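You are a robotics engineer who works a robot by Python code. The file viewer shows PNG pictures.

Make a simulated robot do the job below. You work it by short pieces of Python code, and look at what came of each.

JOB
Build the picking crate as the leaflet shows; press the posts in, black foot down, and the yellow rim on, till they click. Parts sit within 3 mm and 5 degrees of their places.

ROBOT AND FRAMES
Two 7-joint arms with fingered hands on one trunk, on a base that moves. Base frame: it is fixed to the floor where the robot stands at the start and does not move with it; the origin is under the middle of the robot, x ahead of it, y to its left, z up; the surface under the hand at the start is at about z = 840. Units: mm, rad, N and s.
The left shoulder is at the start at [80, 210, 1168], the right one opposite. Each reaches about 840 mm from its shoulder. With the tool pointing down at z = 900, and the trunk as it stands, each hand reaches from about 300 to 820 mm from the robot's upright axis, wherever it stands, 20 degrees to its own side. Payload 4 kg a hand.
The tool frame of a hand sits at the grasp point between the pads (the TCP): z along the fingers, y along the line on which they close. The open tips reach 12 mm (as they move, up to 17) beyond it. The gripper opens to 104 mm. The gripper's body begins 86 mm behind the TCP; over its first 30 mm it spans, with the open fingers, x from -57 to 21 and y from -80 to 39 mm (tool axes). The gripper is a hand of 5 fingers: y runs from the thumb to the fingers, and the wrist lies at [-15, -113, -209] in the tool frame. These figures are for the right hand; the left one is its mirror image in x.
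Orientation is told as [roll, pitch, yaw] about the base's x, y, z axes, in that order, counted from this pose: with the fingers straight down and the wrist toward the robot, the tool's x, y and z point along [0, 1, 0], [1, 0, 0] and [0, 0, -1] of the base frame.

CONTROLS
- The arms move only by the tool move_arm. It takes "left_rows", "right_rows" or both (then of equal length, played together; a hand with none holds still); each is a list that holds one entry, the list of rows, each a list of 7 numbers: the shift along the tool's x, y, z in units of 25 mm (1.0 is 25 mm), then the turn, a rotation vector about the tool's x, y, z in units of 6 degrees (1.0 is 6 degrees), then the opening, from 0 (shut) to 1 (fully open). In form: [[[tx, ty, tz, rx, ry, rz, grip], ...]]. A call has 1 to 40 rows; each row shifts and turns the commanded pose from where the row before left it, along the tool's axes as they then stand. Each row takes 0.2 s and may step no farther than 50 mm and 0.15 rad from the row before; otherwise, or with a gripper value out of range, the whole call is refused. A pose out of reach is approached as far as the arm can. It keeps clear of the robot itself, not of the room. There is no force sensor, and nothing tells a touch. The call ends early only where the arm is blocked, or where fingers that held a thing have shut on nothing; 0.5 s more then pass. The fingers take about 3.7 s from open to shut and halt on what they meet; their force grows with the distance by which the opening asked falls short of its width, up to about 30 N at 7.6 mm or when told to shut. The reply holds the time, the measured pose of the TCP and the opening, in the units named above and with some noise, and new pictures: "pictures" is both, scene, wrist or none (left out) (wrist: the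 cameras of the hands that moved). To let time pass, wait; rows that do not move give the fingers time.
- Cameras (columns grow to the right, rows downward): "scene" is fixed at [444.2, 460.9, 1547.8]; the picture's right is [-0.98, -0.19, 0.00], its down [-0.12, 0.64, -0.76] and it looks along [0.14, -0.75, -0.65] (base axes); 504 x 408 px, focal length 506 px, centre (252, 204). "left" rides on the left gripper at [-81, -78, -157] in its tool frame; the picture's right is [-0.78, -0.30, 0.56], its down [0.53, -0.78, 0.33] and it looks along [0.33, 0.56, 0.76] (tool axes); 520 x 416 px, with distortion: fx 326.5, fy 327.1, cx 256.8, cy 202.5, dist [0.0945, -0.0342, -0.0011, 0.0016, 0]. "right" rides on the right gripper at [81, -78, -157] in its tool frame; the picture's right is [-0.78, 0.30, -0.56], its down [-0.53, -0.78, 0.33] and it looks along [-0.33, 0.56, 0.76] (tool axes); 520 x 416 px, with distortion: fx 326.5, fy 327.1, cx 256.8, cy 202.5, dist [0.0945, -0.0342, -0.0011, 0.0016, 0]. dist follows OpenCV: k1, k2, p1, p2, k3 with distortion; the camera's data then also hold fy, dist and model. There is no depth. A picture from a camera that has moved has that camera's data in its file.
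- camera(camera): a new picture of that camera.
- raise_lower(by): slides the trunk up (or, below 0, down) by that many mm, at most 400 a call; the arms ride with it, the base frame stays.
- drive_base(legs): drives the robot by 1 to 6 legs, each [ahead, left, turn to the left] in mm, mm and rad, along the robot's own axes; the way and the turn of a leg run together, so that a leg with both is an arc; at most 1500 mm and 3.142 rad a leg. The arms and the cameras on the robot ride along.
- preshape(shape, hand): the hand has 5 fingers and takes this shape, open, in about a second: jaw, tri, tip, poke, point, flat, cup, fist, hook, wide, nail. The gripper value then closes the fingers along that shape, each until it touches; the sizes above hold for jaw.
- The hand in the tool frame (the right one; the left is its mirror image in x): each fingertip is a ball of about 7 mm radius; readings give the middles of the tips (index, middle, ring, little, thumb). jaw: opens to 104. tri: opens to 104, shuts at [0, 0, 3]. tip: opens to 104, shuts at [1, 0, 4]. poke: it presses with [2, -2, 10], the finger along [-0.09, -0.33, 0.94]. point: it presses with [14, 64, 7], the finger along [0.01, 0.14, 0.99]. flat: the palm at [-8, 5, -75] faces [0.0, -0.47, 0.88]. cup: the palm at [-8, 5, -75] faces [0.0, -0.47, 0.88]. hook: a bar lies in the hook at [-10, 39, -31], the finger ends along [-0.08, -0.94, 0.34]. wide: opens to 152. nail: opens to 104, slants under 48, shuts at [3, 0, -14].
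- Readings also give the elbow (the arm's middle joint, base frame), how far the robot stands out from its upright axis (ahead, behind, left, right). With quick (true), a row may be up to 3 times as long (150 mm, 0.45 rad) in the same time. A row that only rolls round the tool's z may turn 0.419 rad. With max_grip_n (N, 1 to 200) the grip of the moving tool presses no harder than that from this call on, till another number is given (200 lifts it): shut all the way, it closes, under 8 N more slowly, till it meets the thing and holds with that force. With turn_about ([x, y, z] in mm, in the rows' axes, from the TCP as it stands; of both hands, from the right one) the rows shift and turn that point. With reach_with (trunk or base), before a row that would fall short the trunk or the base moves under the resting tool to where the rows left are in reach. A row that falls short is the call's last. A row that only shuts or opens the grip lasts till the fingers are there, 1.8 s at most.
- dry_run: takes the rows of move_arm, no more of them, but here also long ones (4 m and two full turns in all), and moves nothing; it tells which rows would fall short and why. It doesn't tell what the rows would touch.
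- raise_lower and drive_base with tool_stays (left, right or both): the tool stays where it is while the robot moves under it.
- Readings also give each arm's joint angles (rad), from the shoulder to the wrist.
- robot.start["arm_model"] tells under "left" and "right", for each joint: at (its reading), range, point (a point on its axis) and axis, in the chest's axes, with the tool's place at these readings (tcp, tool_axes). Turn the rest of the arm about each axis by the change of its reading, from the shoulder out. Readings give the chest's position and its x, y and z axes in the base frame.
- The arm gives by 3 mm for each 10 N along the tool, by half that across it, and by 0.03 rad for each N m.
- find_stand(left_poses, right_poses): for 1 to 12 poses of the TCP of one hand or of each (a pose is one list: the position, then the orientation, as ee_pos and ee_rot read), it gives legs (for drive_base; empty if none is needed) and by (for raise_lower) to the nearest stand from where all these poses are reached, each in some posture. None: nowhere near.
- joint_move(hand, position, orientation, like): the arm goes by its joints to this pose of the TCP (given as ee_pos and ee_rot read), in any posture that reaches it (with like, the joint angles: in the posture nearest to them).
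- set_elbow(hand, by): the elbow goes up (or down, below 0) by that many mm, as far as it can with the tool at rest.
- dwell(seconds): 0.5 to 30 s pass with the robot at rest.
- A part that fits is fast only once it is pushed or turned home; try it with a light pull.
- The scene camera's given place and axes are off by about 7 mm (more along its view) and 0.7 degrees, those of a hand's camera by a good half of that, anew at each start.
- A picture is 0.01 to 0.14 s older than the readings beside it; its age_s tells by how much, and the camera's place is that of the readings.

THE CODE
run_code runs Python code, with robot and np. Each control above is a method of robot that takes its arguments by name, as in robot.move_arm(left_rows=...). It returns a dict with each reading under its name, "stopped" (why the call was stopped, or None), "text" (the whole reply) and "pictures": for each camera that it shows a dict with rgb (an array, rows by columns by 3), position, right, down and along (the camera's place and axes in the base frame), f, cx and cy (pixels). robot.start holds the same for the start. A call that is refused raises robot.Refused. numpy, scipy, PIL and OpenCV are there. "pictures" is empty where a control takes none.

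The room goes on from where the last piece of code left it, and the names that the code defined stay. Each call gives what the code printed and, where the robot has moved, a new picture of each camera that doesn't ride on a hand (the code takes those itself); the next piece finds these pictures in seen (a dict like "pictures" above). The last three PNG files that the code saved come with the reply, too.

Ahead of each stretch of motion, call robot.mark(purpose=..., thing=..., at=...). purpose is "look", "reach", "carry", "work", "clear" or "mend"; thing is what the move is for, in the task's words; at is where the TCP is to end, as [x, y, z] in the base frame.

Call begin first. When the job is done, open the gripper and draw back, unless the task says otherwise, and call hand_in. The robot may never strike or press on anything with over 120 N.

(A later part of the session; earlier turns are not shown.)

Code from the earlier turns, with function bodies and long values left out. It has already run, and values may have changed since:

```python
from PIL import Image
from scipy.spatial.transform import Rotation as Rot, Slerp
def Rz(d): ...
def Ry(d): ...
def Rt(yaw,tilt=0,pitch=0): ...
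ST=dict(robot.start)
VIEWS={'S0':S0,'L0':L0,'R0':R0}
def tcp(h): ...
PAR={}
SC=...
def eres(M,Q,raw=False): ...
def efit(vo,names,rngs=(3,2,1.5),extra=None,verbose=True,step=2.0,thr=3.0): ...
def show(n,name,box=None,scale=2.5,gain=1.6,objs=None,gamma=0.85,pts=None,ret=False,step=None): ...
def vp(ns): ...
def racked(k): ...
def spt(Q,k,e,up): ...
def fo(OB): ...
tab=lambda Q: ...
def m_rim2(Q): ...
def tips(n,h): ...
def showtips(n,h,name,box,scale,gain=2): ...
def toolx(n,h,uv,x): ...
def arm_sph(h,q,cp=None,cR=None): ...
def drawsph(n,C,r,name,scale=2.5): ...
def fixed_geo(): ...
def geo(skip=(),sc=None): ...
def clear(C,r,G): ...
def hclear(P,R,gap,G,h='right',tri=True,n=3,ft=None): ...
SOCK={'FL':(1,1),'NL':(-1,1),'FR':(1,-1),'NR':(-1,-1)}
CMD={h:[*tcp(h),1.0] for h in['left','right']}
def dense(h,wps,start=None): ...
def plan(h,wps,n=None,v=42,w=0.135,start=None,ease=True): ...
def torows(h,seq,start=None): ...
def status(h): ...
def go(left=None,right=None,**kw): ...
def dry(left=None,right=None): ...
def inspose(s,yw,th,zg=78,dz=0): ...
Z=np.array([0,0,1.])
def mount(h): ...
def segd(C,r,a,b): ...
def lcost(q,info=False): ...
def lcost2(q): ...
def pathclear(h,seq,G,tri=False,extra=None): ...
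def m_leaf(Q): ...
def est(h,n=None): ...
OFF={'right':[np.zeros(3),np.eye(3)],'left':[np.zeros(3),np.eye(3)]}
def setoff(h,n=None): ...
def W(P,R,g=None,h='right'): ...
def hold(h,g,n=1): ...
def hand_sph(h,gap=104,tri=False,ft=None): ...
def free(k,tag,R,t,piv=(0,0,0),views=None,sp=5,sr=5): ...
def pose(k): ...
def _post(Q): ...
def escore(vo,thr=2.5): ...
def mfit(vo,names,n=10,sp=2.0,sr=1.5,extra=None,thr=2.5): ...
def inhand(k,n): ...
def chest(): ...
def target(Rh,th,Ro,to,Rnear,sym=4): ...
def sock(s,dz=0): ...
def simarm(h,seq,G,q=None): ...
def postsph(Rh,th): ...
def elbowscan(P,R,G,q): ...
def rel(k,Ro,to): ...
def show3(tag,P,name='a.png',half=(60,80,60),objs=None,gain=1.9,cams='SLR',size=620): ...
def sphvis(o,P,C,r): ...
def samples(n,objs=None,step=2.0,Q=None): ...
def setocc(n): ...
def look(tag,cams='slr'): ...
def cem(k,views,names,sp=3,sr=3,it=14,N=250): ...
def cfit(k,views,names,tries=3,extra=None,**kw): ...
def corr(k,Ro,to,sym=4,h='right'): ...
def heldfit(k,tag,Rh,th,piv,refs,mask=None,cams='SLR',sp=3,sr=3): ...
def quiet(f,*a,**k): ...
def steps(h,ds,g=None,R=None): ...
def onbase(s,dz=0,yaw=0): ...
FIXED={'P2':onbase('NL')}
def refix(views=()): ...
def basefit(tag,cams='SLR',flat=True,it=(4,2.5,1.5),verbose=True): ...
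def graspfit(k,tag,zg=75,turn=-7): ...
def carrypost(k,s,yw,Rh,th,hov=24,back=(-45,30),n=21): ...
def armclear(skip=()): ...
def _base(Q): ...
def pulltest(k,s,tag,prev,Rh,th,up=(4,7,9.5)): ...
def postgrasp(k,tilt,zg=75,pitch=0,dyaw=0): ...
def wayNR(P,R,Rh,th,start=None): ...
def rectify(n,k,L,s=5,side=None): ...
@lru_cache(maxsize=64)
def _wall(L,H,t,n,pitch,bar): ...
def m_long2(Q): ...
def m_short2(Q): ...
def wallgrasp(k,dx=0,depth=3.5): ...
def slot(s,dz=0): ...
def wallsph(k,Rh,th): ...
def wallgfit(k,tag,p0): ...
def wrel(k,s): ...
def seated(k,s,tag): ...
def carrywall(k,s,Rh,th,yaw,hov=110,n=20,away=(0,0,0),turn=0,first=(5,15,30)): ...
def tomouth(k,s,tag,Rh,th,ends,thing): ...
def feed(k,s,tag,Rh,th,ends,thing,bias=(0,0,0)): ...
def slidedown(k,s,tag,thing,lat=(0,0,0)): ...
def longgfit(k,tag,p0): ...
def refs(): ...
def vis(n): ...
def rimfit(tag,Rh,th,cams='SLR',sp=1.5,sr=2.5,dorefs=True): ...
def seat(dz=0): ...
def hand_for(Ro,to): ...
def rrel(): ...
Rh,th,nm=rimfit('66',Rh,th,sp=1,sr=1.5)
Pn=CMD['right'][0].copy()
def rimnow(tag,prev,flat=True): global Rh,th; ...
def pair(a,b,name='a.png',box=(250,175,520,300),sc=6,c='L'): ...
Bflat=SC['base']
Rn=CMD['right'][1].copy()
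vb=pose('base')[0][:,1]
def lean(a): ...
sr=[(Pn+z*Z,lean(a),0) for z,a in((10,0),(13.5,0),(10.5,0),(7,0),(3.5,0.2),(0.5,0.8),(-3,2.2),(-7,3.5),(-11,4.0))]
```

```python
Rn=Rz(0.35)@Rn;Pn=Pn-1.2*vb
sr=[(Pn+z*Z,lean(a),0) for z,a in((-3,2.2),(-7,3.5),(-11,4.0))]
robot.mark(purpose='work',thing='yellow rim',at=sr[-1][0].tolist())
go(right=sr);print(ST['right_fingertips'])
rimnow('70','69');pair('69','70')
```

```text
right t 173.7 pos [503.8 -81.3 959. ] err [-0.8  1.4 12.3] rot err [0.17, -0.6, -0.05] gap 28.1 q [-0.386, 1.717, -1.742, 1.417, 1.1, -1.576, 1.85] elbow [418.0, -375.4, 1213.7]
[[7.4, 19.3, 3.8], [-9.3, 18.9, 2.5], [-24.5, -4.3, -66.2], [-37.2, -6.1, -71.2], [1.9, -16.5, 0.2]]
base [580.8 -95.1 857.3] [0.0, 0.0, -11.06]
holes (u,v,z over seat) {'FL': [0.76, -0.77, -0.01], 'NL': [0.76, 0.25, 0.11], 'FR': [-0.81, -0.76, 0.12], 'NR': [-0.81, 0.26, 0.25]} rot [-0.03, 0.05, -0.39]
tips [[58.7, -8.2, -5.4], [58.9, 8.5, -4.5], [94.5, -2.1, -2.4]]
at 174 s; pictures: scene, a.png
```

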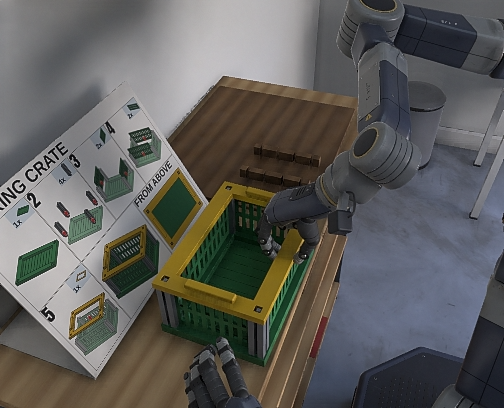

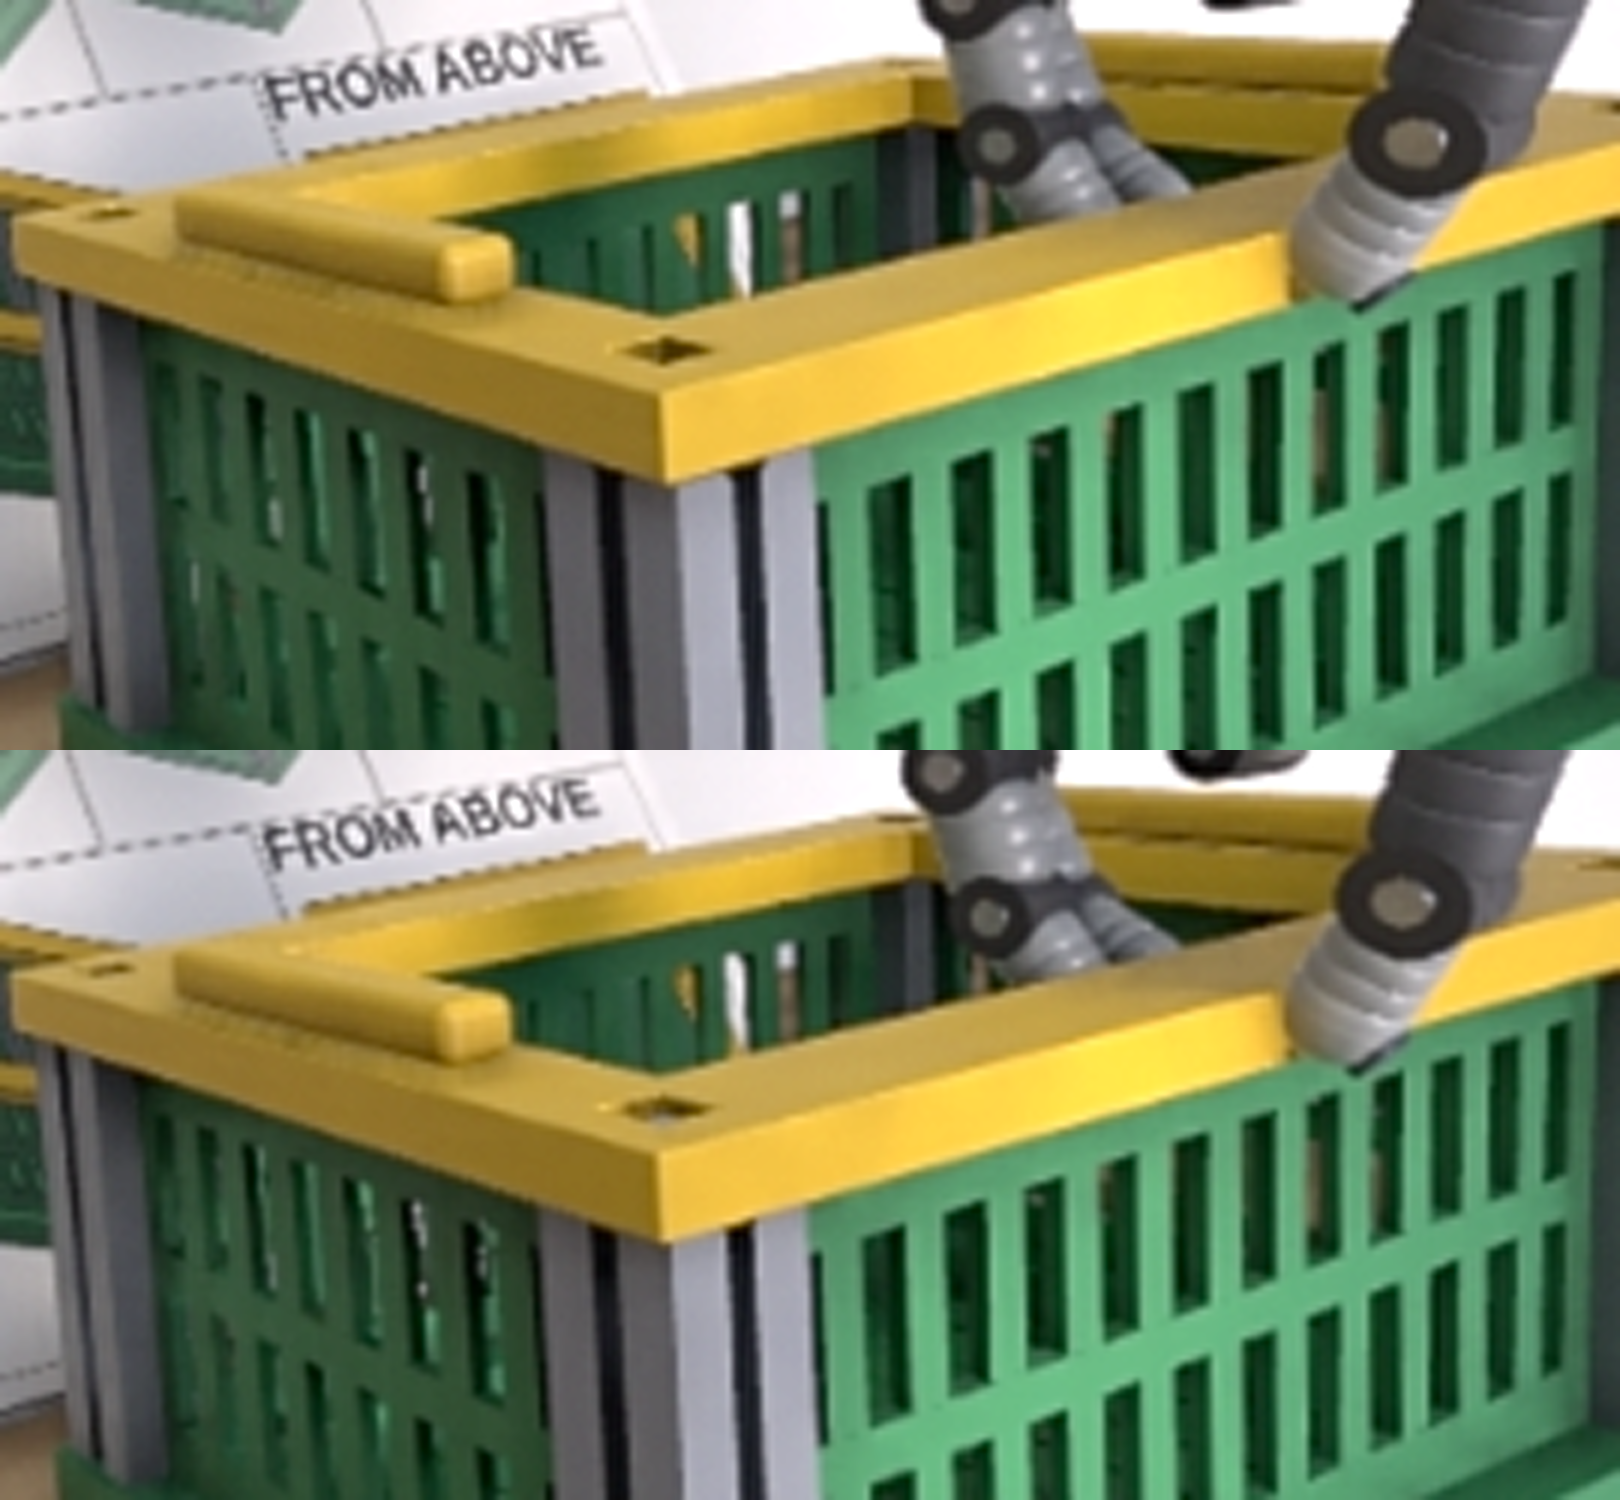

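```python
robot.mark(purpose='work',thing='yellow rim',at=(Pn+5*Z).tolist())
go(right=[(Pn+z*Z,lean(4),0) for z in(-4,1,5)]);print(ST['right_fingertips'])
Bflat=SC['base']
rimnow('71','70',flat=False);print('corner lift',{s:round(sock(s)[1][2]-PAR['bz'],2) for s in SOCK})
Image.fromarray(np.hstack([show('L'+t,None,(300,175,520,400),4,1.8,[],ret=True) for t in('70','71')])).save('a.png')
```

```text
right t 174.8 pos [503.3 -79.6 964. ] err [-1.3  3.1  1.3] rot err [-0.14, -0.08, -0.16] gap 26.8 q [-0.384, 1.74, -1.74, 1.422, 1.131, -1.583, 1.845] elbow [419.0, -375.1, 1219.0]
[[7.4, 19.3, 3.8], [-9.2, 19.8, 2.5], [-24.5, -4.3, -66.2], [-37.2, -6.1, -71.2], [0.1, -17.0, 1.5]]
base [577.5 -94.6 859.6] [0.04, 1.29, -10.65]
holes (u,v,z over seat) {'FL': [0.57, -0.53, -0.48], 'NL': [0.58, 0.36, 0.72], 'FR': [-0.8, -0.53, 0.12], 'NR': [-0.79, 0.37, 1.32]} rot [-0.15, 0.46, -0.34]
tips [[58.8, -7.9, -3.8], [58.2, 8.7, -2.7], [95.1, -0.4, -2.7]]
corner lift {'FL': np.float64(0.72), 'NL': np.float64(4.09), 'FR': np.float64(0.58), 'NR': np.float64(3.95)}
at 175 s; pictures: scene, a.png
```

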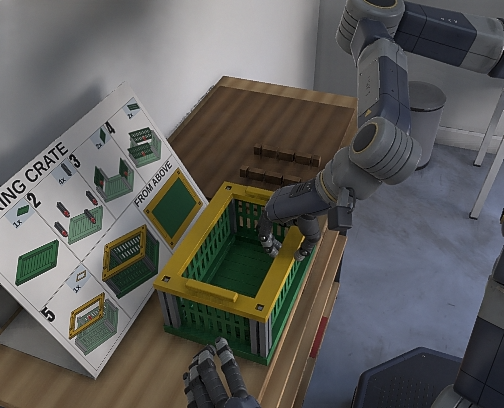

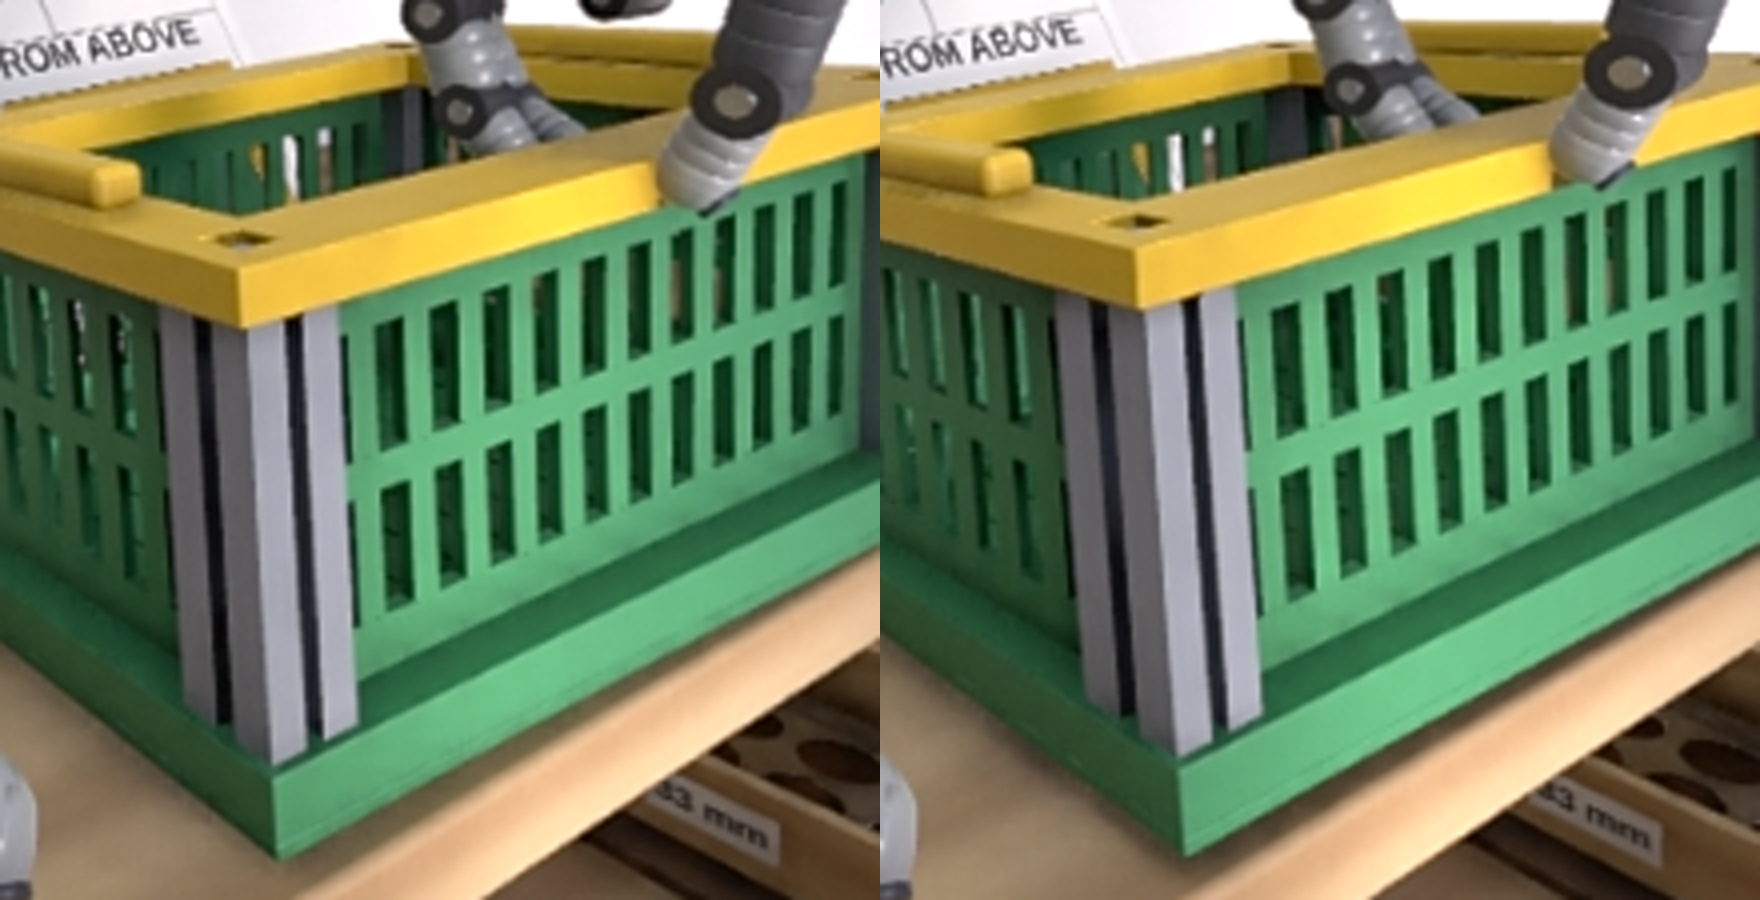

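```python
SC['base']=Bflat;refix();free('rim','71b',*seat(0),views=['none'])
Rc,tc=pose('base');yc=np.degrees(np.arctan2(Rc[1,0],Rc[0,0]))
OFF['right']=[np.array([-1.2,2.0,2.7]),Rot.from_rotvec(np.radians([0.1,0.1,0.0])).as_matrix()]
Pf=tc+Rc@[75.0,0,101.0];Rf=Rt(yc)
s1=[(Pn+z*Z,lean(4),0) for z in(2,-1)];s2=[(s1[-1][0],s1[-1][1],46/104.)]
P0=s1[-1][0];sr=plan('right',[(P0+26*Z,None,None),((P0+Pf)/2+38*Z,None,None),W(Pf+26*Z,Rf),W(Pf,Rf)],start=list(s2[0]),v=30)
G=geo();print(len(sr),pathclear('right',sr,G,tri=True),simarm('right',sr,G));txt=dry(right=s1+s2+sr+[(sr[-1][0]-12*Z,sr[-1][1],0)]);print(txt)
for P,R,g in sr: print(((P+OFF['right'][0]-tc)@Rc).round(1))
```

```text
9 [('rim', (9, 7, 69)), ('A', (19, 8, 69)), ('B', (26, 0, 36)), ('leaflet', (52, 8, 47)), ('C', (71, 0, 58))] ((152, 'rim', 8, 15), array([-0.3,  1.6, -1.7,  0.9,  1. , -1.4,  1.4]), array([ 422.7, -379.8, 1182.6]))
every row is in reach
[-78.7  -0.8 116.2]
[-64.8  -0.5 135.1]
[-36.9   0.  139.2]
[ -8.7   0.4 140.8]
[ 19.4   0.5 140.1]
[ 47.5   0.3 137.1]
[ 74.1   0.  129. ]
[ 75.    0.  110.4]
[ 75.   0. 101.]
at 175 s; pictures: scene
```

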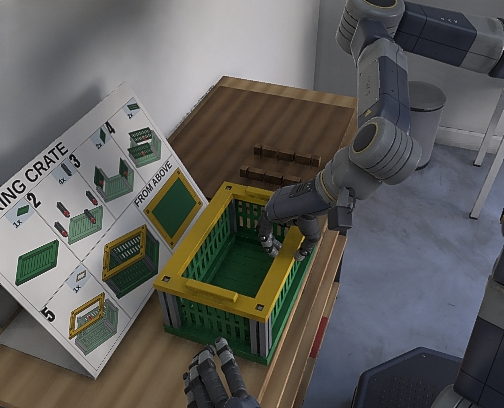

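```python
robot.mark(purpose='clear',thing='yellow rim',at=s1[-1][0].tolist())
go(right=s1+s2);print(ST['right_fingertips']);assert ST['right_finger_gap']>40
rimnow('72','71')
Rc,tc=pose('base');yc=np.degrees(np.arctan2(Rc[1,0],Rc[0,0]));assert np.linalg.norm(tc[:2]-[580,-95])<5
Pf=tc+Rc@[74.2,0,101.0];Rf=Rt(yc);Pc,Rcm,_=W(Pf,Rf);g=46/104.
sr=[(P0+15*Z,CMD['right'][1],g)];sr+=plan('right',[(P0+30*Z+Rc@[5,0,0],None,None),((P0+Pc)/2+40*Z,None,None),(Pc+27*Z,Rcm,None)],start=list(sr[0]),v=28,ease=False)+[(Pc+z*Z,Rcm,g) for z in(16,6,0)]
robot.mark(purpose='reach',thing='yellow rim',at=Pf.tolist())
go(right=sr);print(ST['right_fingertips'])
rimnow('73','72');show3('73',seat(-10)[1]+Rc@[40,0,0],half=(150,150,150))
```

```text
right t 176.9 pos [502.9 -80.4 960.4] err [-1.7  2.3  3.7] rot err [0.03, -0.11, -0.16] gap 45.9 q [-0.387, 1.728, -1.747, 1.421, 1.119, -1.576, 1.848] elbow [416.3, -373.7, 1214.4]
[[8.9, 29.9, 4.1], [-9.3, 30.5, 3.8], [-25.3, -7.1, -55.9], [-36.1, -8.1, -63.3], [-0.2, -31.1, 3.9]]
base [579.6 -94.6 857.3] [0.0, 0.0, -10.67]
holes (u,v,z over seat) {'FL': [0.76, -0.72, -0.21], 'NL': [0.77, 0.25, 0.2], 'FR': [-0.72, -0.72, 0.44], 'NR': [-0.72, 0.26, 0.84]} rot [-0.16, 0.15, -0.37]
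tips [[47.8, -9.5, -5.0], [47.1, 8.7, -4.9], [108.8, 0.0, -5.1]]
right t 179.8 pos [ 653.6 -108.3  958.1] err [-0.1  2.   2.5] rot err [-0.02, 0.06, 0.07] gap 46.4 q [-0.361, 1.656, -1.74, 0.937, 1.1, -1.34, 1.405] elbow [420.9, -380.0, 1199.3]
[[8.9, 29.9, 4.1], [-9.3, 30.5, 3.8], [-24.9, -6.3, -54.9], [-36.2, -7.8, -61.3], [-0.2, -31.1, 3.9]]
base [579.5 -94.6 857.3] [0.0, 0.0, -10.77]
holes (u,v,z over seat) {'FL': [0.81, -1.12, -1.42], 'NL': [0.81, -0.33, -0.13], 'FR': [-0.4, -1.11, -0.84], 'NR': [-0.39, -0.32, 0.45]} rot [-0.14, 0.49, -0.3]
tips [[-103.0, -9.7, -5.5], [-103.8, 8.5, -5.2], [-42.1, -0.0, -5.9]]
at 180 s; pictures: scene, a.png
```

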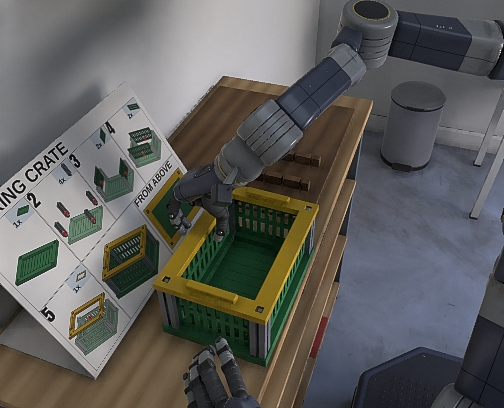

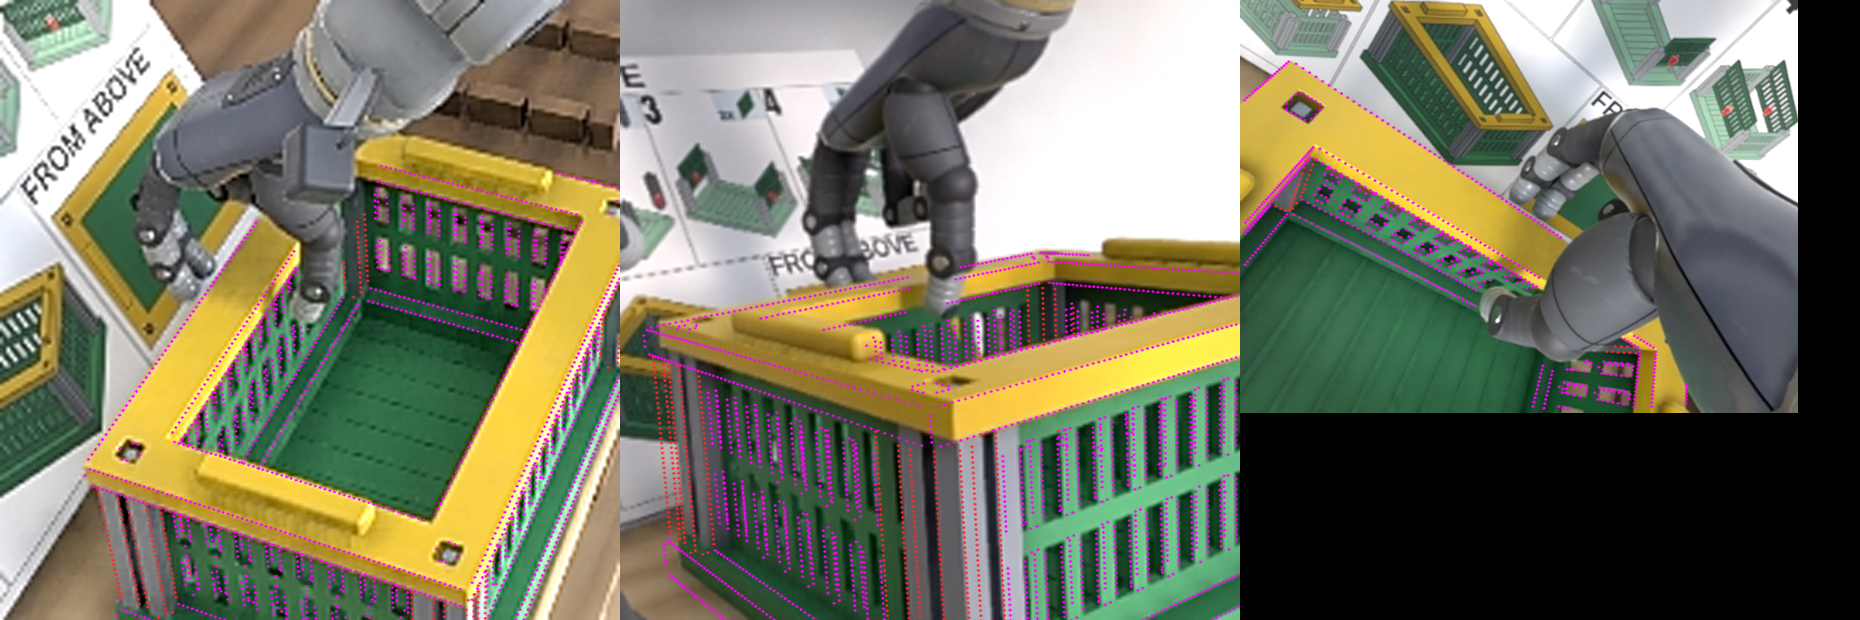

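```python
for t in('66','67','68','69','70','71','72','73'): v=VIEWS['L'+t];print(t,np.round(v['position'],1),np.round(v['along'],4).tolist(),[round(float(PAR[a]),2) for a in vp(['L'+t])])
```

```text
66 [ 376.4  263.6 1037. ] [0.7728, -0.6163, -0.1514] [0.82, 0.96, 0.76, -1.46, 0.34, 0.27]
67 [ 376.3  261.  1035.6] [0.7723, -0.6168, -0.152] [-0.85, -0.38, -0.92, -1.1, 0.28, -0.8]
68 [ 376.9  262.4 1036.6] [0.7734, -0.6152, -0.1524] [-0.12, 0.5, -0.3, 0.05, 1.62, 1.8]
69 [ 376.8  262.5 1036.3] [0.7733, -0.6155, -0.1521] [-0.09, 0.68, -0.08, -0.59, 1.51, 0.28]
70 [ 376.3  262.1 1035.6] [0.7733, -0.6156, -0.1513] [-0.07, -0.22, -0.37, -1.34, 1.66, -0.74]
71 [ 376.2  263.  1036.1] [0.7732, -0.6157, -0.1519] [5.61, -2.23, -2.15, 1.81, -3.45, -0.26]
72 [ 376.   263.  1035.9] [0.7731, -0.6159, -0.1517] [7.85, -1.71, 3.12, -1.66, -1.57, -0.76]
73 [ 376.1  263.1 1035.8] [0.7731, -0.6159, -0.1517] [7.64, -1.55, 3.16, -0.58, -0.65, 0.31]
at 180 s; pictures: none, as the robot has not moved
```

```python
def pinL(tag,ref='69'):
    v,w=VIEWS['L'+tag],VIEWS['L'+ref]
    for k in('position','right','down','along','_R'): v[k]=np.array(w[k]).copy()
    for a,b in zip(vp(['L'+tag]),vp(['L'+ref])): PAR[a]=PAR[b]
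def refit(tag,Rb0,tb0,flat=True):
    pinL(tag);vs=[c+tag for c in'SLR']
    for a in vp(['R'+tag]): PAR[a]=0
    nb=free('base',tag,Rb0,tb0,sp=4,sr=2);refix(vs)
    if flat: nb=[nb[0],nb[1],nb[5]]
    SC['rim']=(SC['rim'][0],onbase((0,0),103.1,180)(SC['base'][1]))
    for n in vs: VIEWS[n]['sc']['rim']=SC['rim']
    efit({n:['rim','base','P1','P2','P3','P4'] for n in vs[:2]},nb,(5,4,3,2),verbose=False)
    efit({vs[2]:['rim','base',*FIXED]},vp([vs[2]]),(4,2.5),verbose=False)
    efit({n:['rim','base',*FIXED] for n in vs},nb+vp(vs[1:]),(2,1.5),verbose=False)
    nm=free('rim',tag,*pose('rim'))
    M=efit({n:['rim','base',*FIXED] for n in vs},nm+nb+vp(vs[1:]),(2,1.5,1.2),verbose=False)
    Rb_,tb=pose('base');print(tag,'base',tb,np.degrees(Rot.from_matrix(Rb_).as_euler('xyz')).round(2).tolist(),'res',round(float(np.median(np.abs(np.concatenate(eres(M,PAR,True))))),2),'L',[round(float(PAR[a]),1) for a in vp(['L'+tag])]);rrel()
    print('   corner lift',{s:round(float(sock(s)[1][2]-PAR['bz']),2) for s in SOCK})
t70=np.array([580.8,-95.1,PAR['bz']])
refit('70',Rz(-11.05),t70)
refit('71',Rz(-11)@Ry(1.5),t70+[-3,0.5,2.3],False)
refit('72',Rz(-11),t70+[-0.7,0.3,0]);refit('73',Rz(-11),t70+[-0.7,0.3,0])
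P,R=vis('R73');Ro,t=pose('rim');print('tips',((P+np.array(ST['right_fingertips'])[[0,1,4]]@R.T-t)@Ro).round(1).tolist())
Image.fromarray(np.hstack([show('L'+t,None,(240,175,520,400),3.3,1.8,None,ret=True) for t in('71','73')])).save('a.png')
```

```text
70 base [580.8 -95.1 857.3] [0.0, 0.0, -11.06] res 0.2 L [0.6, 0.3, -0.4, -0.9, 1.7, 0.5]
holes (u,v,z over seat) {'FL': [0.75, -0.75, -0.03], 'NL': [0.75, 0.28, 0.14], 'FR': [-0.83, -0.75, 0.12], 'NR': [-0.83, 0.28, 0.3]} rot [-0.04, 0.07, -0.39]
   corner lift {'FL': 0.0, 'NL': 0.0, 'FR': 0.0, 'NR': 0.0}
71 base [577.6 -94.7 859.8] [0.03, 1.24, -10.51] res 0.21 L [-0.1, 0.1, -0.3, -0.8, 1.1, 0.9]
holes (u,v,z over seat) {'FL': [0.82, -0.72, -0.32], 'NL': [0.82, 0.35, 0.19], 'FR': [-0.82, -0.71, -0.11], 'NR': [-0.82, 0.36, 0.39]} rot [-0.05, 0.19, -0.41]
   corner lift {'FL': 0.88, 'NL': 4.13, 'FR': 0.78, 'NR': 4.03}
72 base [579.6 -94.7 857.3] [0.0, 0.0, -10.57] res 0.21 L [0.1, 0.5, -0.0, -1.4, 1.3, -0.1]
holes (u,v,z over seat) {'FL': [0.9, -0.8, -0.16], 'NL': [0.9, 0.27, 0.19], 'FR': [-0.75, -0.8, -0.1], 'NR': [-0.74, 0.28, 0.25]} rot [-0.01, 0.13, -0.41]
   corner lift {'FL': 0.0, 'NL': 0.0, 'FR': 0.0, 'NR': 0.0}
73 base [579.6 -94.9 857.3] [0.0, 0.0, -10.67] res 0.19 L [-0.1, 0.4, 0.0, -1.1, 2.0, 0.7]
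holes (u,v,z over seat) {'FL': [0.01, 0.36, 0.44], 'NL': [0.02, 0.92, 0.63], 'FR': [-0.85, 0.36, 0.25], 'NR': [-0.85, 0.92, 0.44]} rot [0.05, 0.07, -0.22]
   corner lift {'FL': 0.0, 'NL': 0.0, 'FR': 0.0, 'NR': 0.0}
tips [[-103.8, -8.1, -7.5], [-104.5, 10.1, -7.2], [-42.9, 1.5, -7.4]]
at 180 s; pictures: a.png
```

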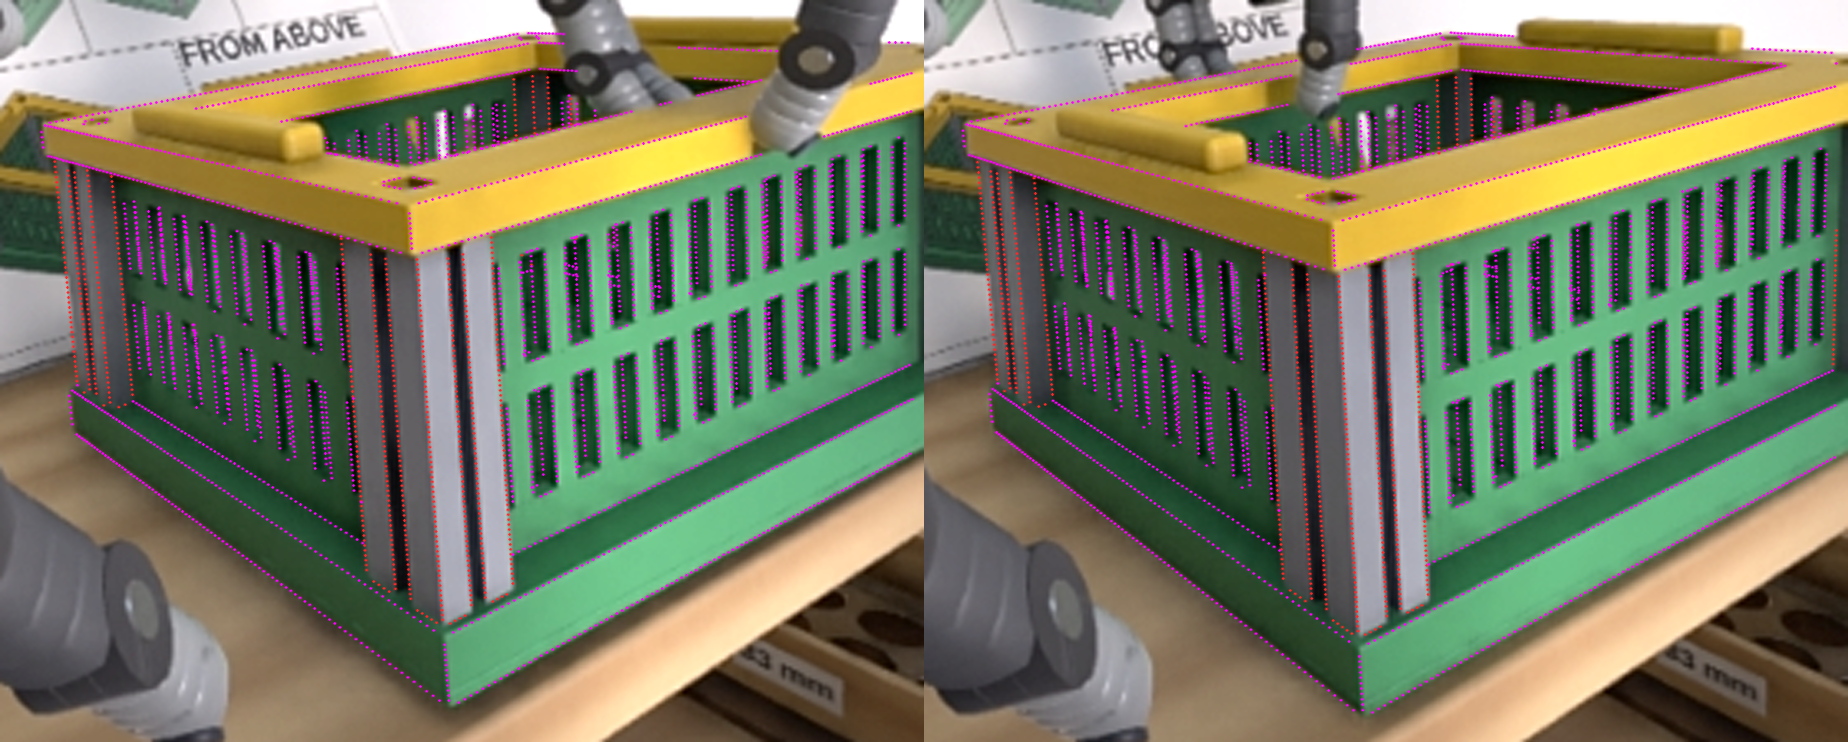

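```python
Pn=CMD['right'][0]+2.0*Z;Rn=CMD['right'][1].copy()
robot.mark(purpose='work',thing='yellow rim',at=(Pn-10.5*Z).tolist())
go(right=[(Pn+0.7*Z,Rn,38/104.),(Pn+0.7*Z,Rn,0),(Pn+0.7*Z,Rn,0)]+[(Pn+z*Z,Rn,0) for z in(-3,-7,-10.5)],max_grip_n=20);print(ST['right_fingertips'])
Rc,tc=pose('base');look('74');refit('74',Rc,tc)
P,R=vis('R74');Ro,t=pose('rim');print('tips',((P+np.array(ST['right_fingertips'])[[0,1,4]]@R.T-t)@Ro).round(1).tolist())
pair('73','74')
```

```text
right t 182.3 pos [ 653.  -108.3  959.9] err [-0.7  2.  12.8] rot err [0.13, -0.66, 0.07] gap 21.9 q [-0.363, 1.651, -1.735, 0.932, 1.086, -1.337, 1.407] elbow [420.3, -379.4, 1197.3]
[[8.9, 18.6, 4.2], [-9.7, 18.6, 2.9], [-24.8, -6.6, -64.2], [-36.7, -5.6, -69.3], [-0.6, -17.4, 2.1]]
74 base [579.3 -94.8 857.3] [0.0, 0.0, -10.7] res 0.19 L [0.8, 0.2, -0.6, -0.1, 2.6, 1.2]
holes (u,v,z over seat) {'FL': [0.04, 0.37, 0.39], 'NL': [0.04, 1.0, 0.63], 'FR': [-0.93, 0.37, 0.3], 'NR': [-0.93, 1.0, 0.54]} rot [0.02, 0.09, -0.24]
   corner lift {'FL': 0.0, 'NL': 0.0, 'FR': 0.0, 'NR': 0.0}
tips [[-93.8, -8.1, -5.5], [-93.9, 10.5, -4.3], [-57.8, 1.7, -3.8]]
at 182 s; pictures: scene, a.png
```

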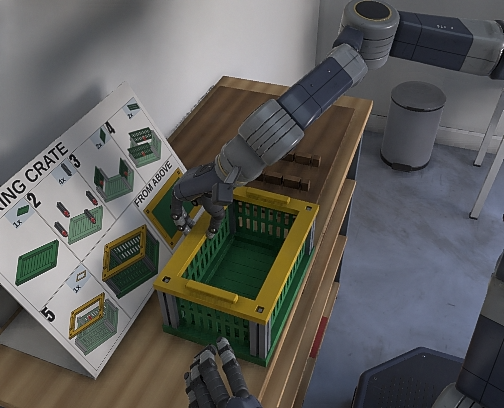

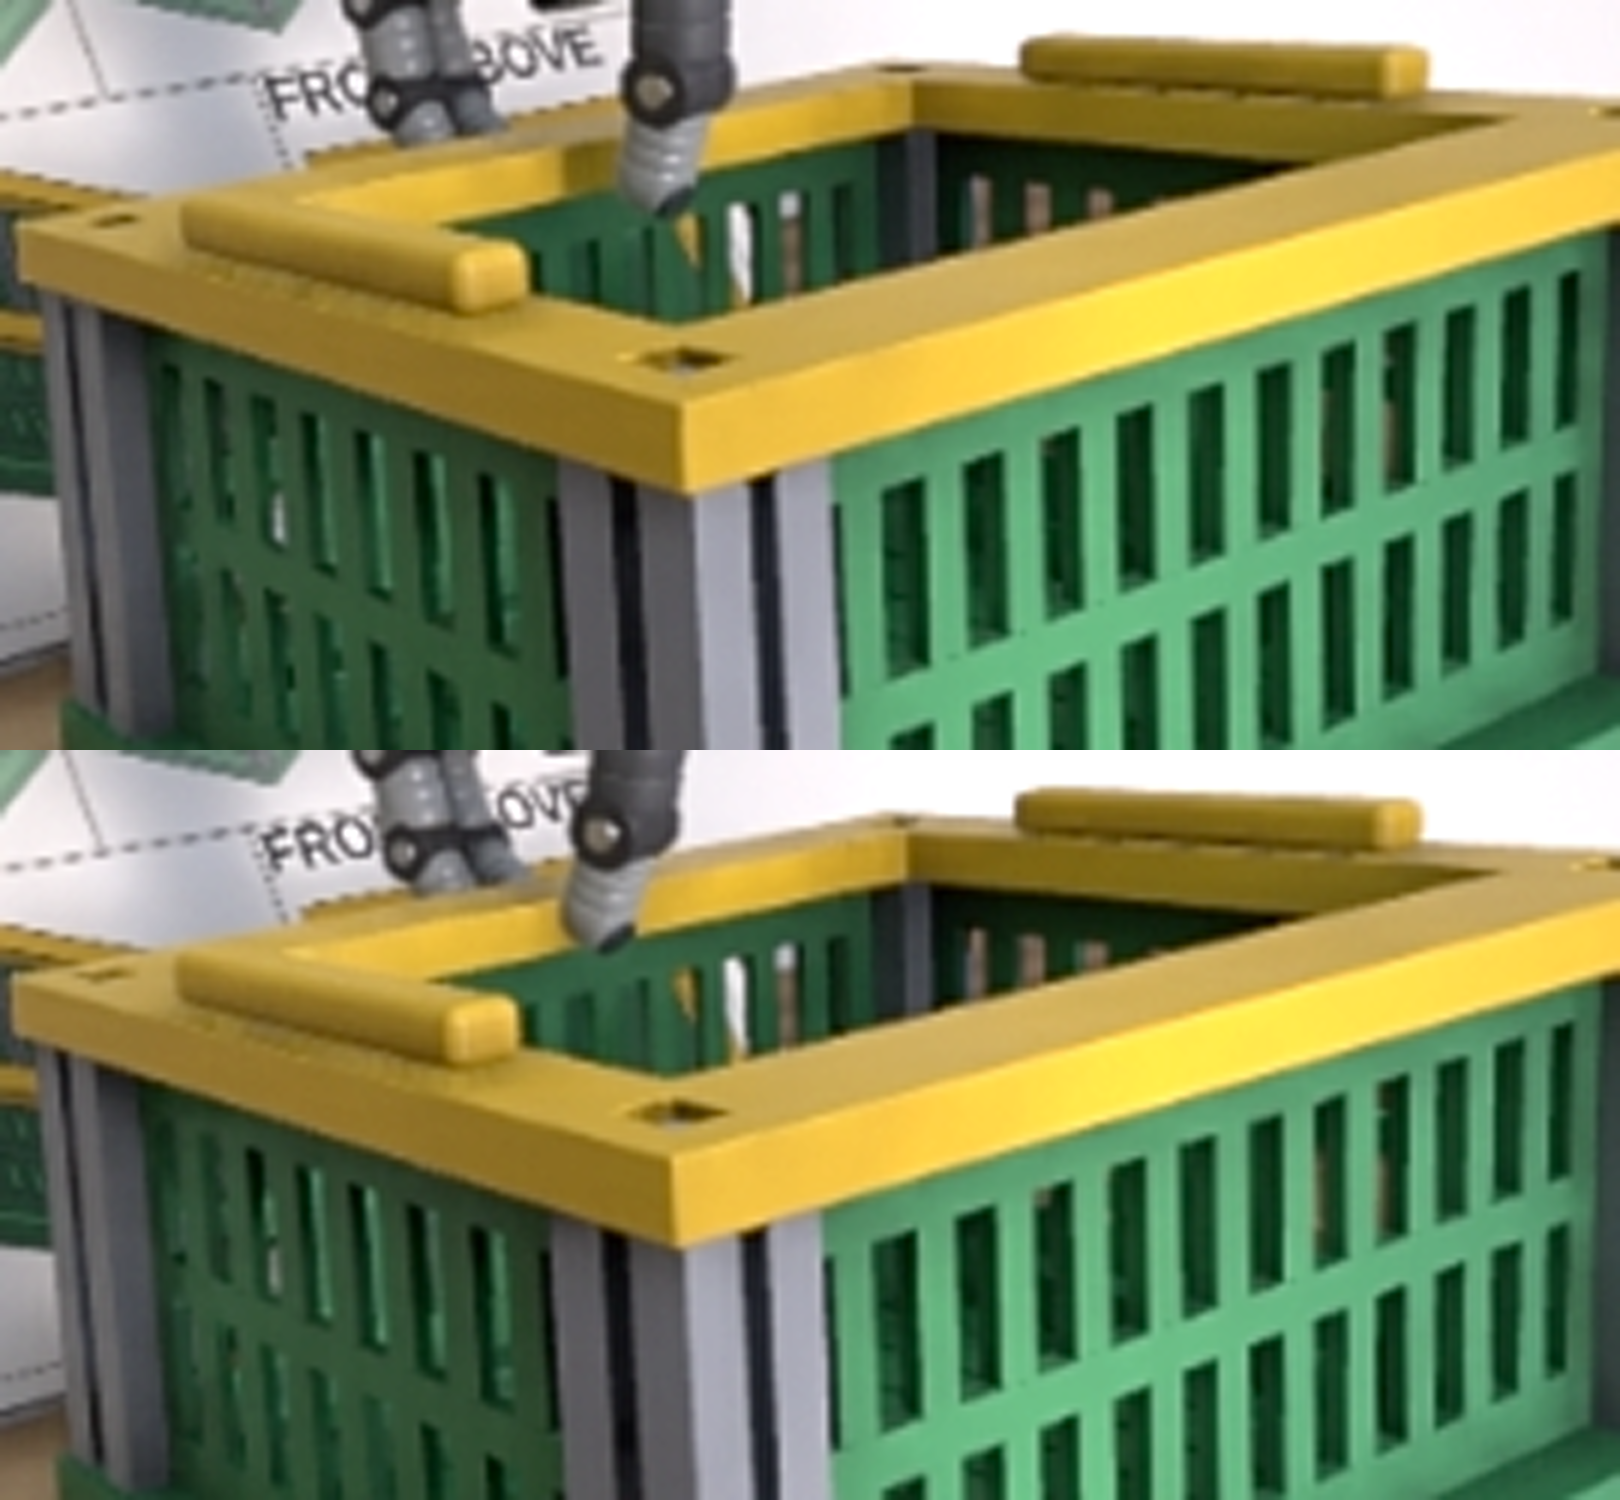

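```python
robot.mark(purpose='work',thing='yellow rim',at=(Pn+6*Z).tolist())
go(right=[(Pn+z*Z,Rn,0) for z in(-3,2,6)]);print(ST['right_fingertips'])
Rc,tc=pose('base');look('75');refit('75',Rc@Ry(-1.3),tc+[2,0,2],False)
P,R=vis('R75');Ro,t=pose('rim');print('tips',((P+np.array(ST['right_fingertips'])[[0,1,4]]@R.T-t)@Ro).round(1).tolist())
Image.fromarray(np.hstack([show('L'+t,None,(240,175,440,400),4.5,1.8,[],ret=True) for t in('74','75')])).save('a.png')
Image.fromarray(np.hstack([show('R'+t,None,(0,100,200,280),4.5,1.8,[],ret=True) for t in('74','75')])).save('b.png')
```

```text
right t 183.4 pos [ 651.9 -108.7  964. ] err [-1.8  1.6  0.4] rot err [0.04, 0.11, 0.12] gap 20.8 q [-0.36, 1.681, -1.754, 0.942, 1.126, -1.342, 1.403] elbow [420.9, -381.8, 1204.3]
[[8.9, 18.6, 4.2], [-8.5, 18.4, 4.9], [-25.4, -4.8, -65.5], [-36.5, -5.9, -70.0], [-0.5, -16.5, 3.4]]
75 base [578.7 -94.2 859.6] [-0.07, -1.09, -10.8] res 0.19 L [-0.7, 0.1, -0.6, 0.4, 2.4, 1.3]
holes (u,v,z over seat) {'FL': [0.14, 0.17, 0.3], 'NL': [0.14, 0.92, 0.74], 'FR': [-1.01, 0.17, -0.11], 'NR': [-1.01, 0.93, 0.34]} rot [0.1, 0.17, -0.29]
   corner lift {'FL': 3.6, 'NL': 0.75, 'FR': 3.89, 'NR': 1.04}
tips [[-94.4, -8.0, -4.2], [-94.4, 9.4, -4.8], [-59.4, 1.8, -2.8]]
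at 183 s; pictures: scene, a.png, b.png
```

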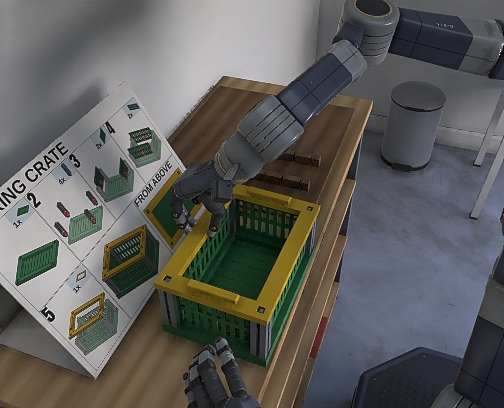

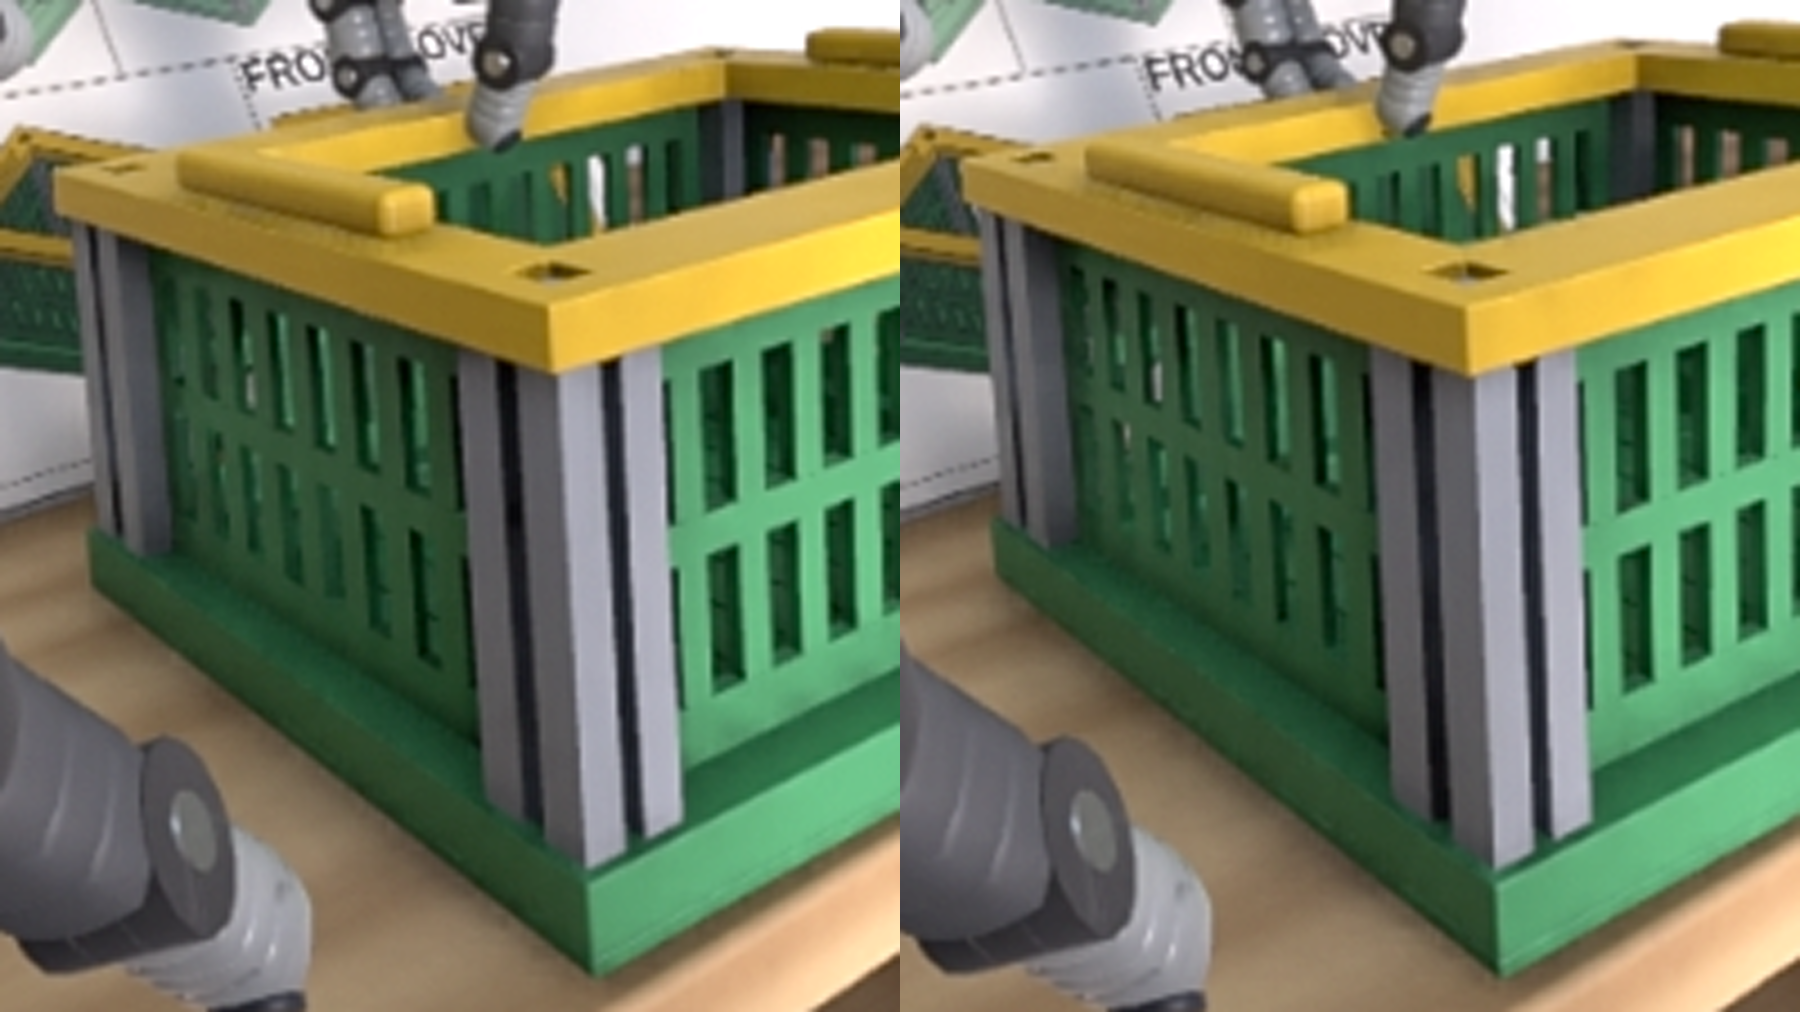

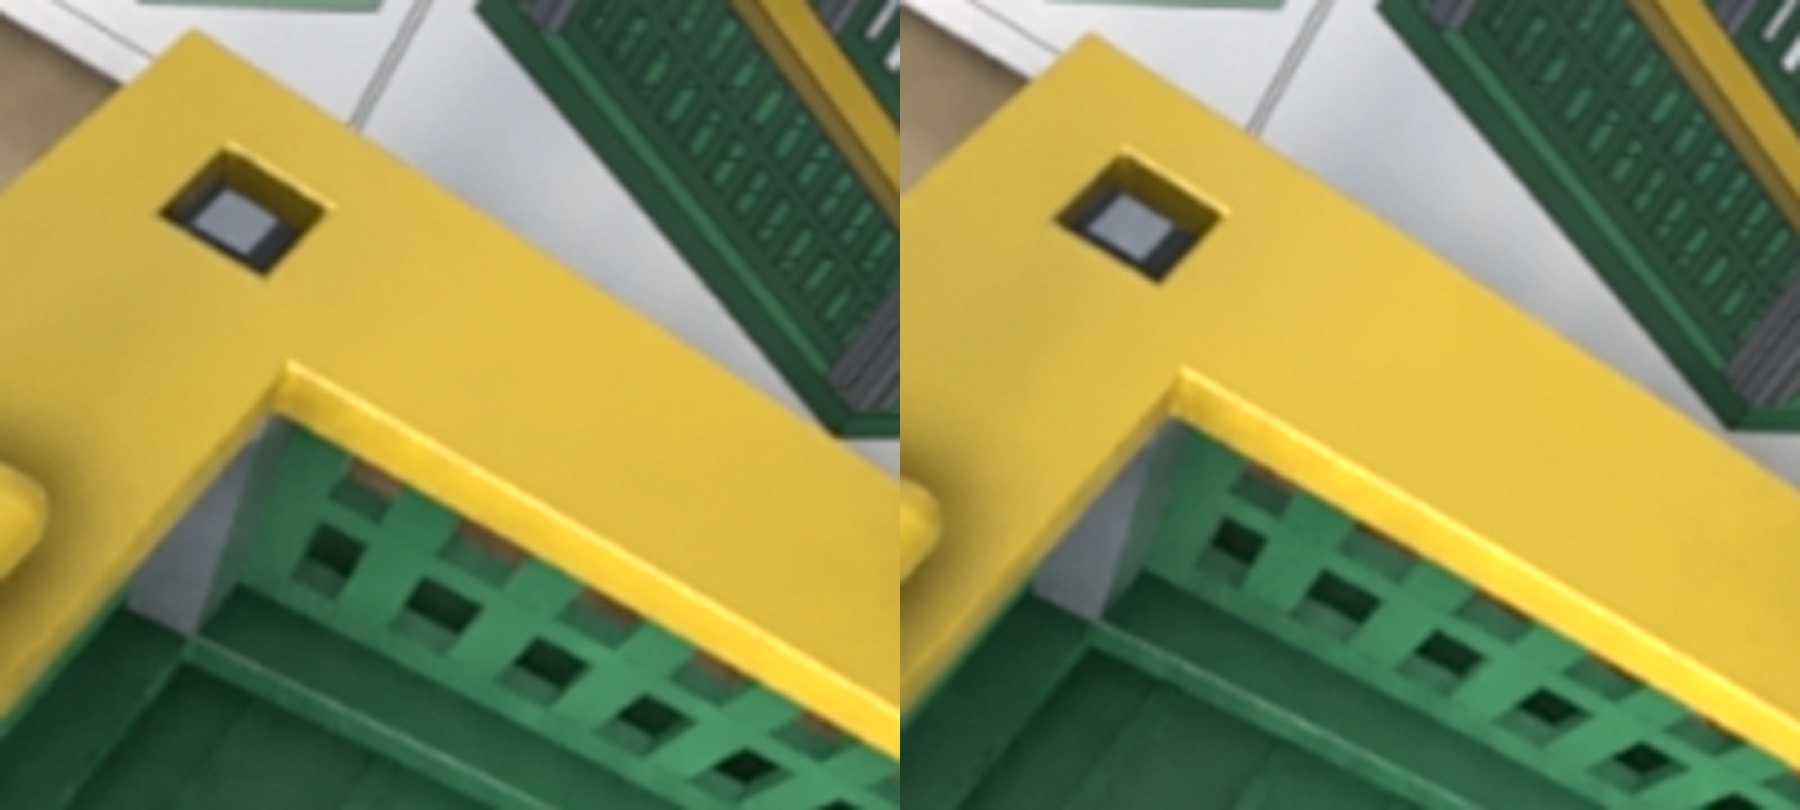

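```python
free('base','75b',Rc,tc,views=['none']);refix();free('rim','75b',*seat(0),views=['none']);G=geo()
print('left now',hclear(*tcp('left'),104,G,'left',False,5))
ub=Rc[:,0]
s1=[(Pn+3*Z+1.2*ub,Rn,0),(Pn+0.0*Z+2*ub,Rn,0)];s2=[(s1[-1][0],Rn,50/104.)];P0=s1[-1][0]
s3=[(P0+16*Z,Rn,56/104.)];s3+=plan('right',[(P0+45*Z-8*ub,None,66),(np.array([560,-150,1075.]),None,86),(np.array([465,-215,1095.]),None,104)],start=list(s3[0]),v=42)
print(len(s3),pathclear('right',s3,G,tri=True),simarm('right',s3,G),hclear(s3[-1][0],s3[-1][1],104,G));print(dry(right=s1+s2+s3))
```

```text
left now [('table', (88, 69)), ('rim', (96, 25)), ('P2', (106, 25)), ('D', (114, 25)), ('B', (122, 25))]
9 [('rim', (15, 0, 69)), ('A', (30, 0, 69)), ('leaflet', (61, 0, 47)), ('P1', (80, 0, 58)), ('P3', (97, 0, 25))] ((170, 'rim', 0, 15), array([ 0.1,  1.9, -1.3,  1.8,  1.4, -1.8,  1.7]), array([ 389.9, -505. , 1276.3])) [('rim', (115, 25)), ('P4', (133, 25)), ('C', (137, 25))]
every row is in reach
at 183 s; pictures: scene
```

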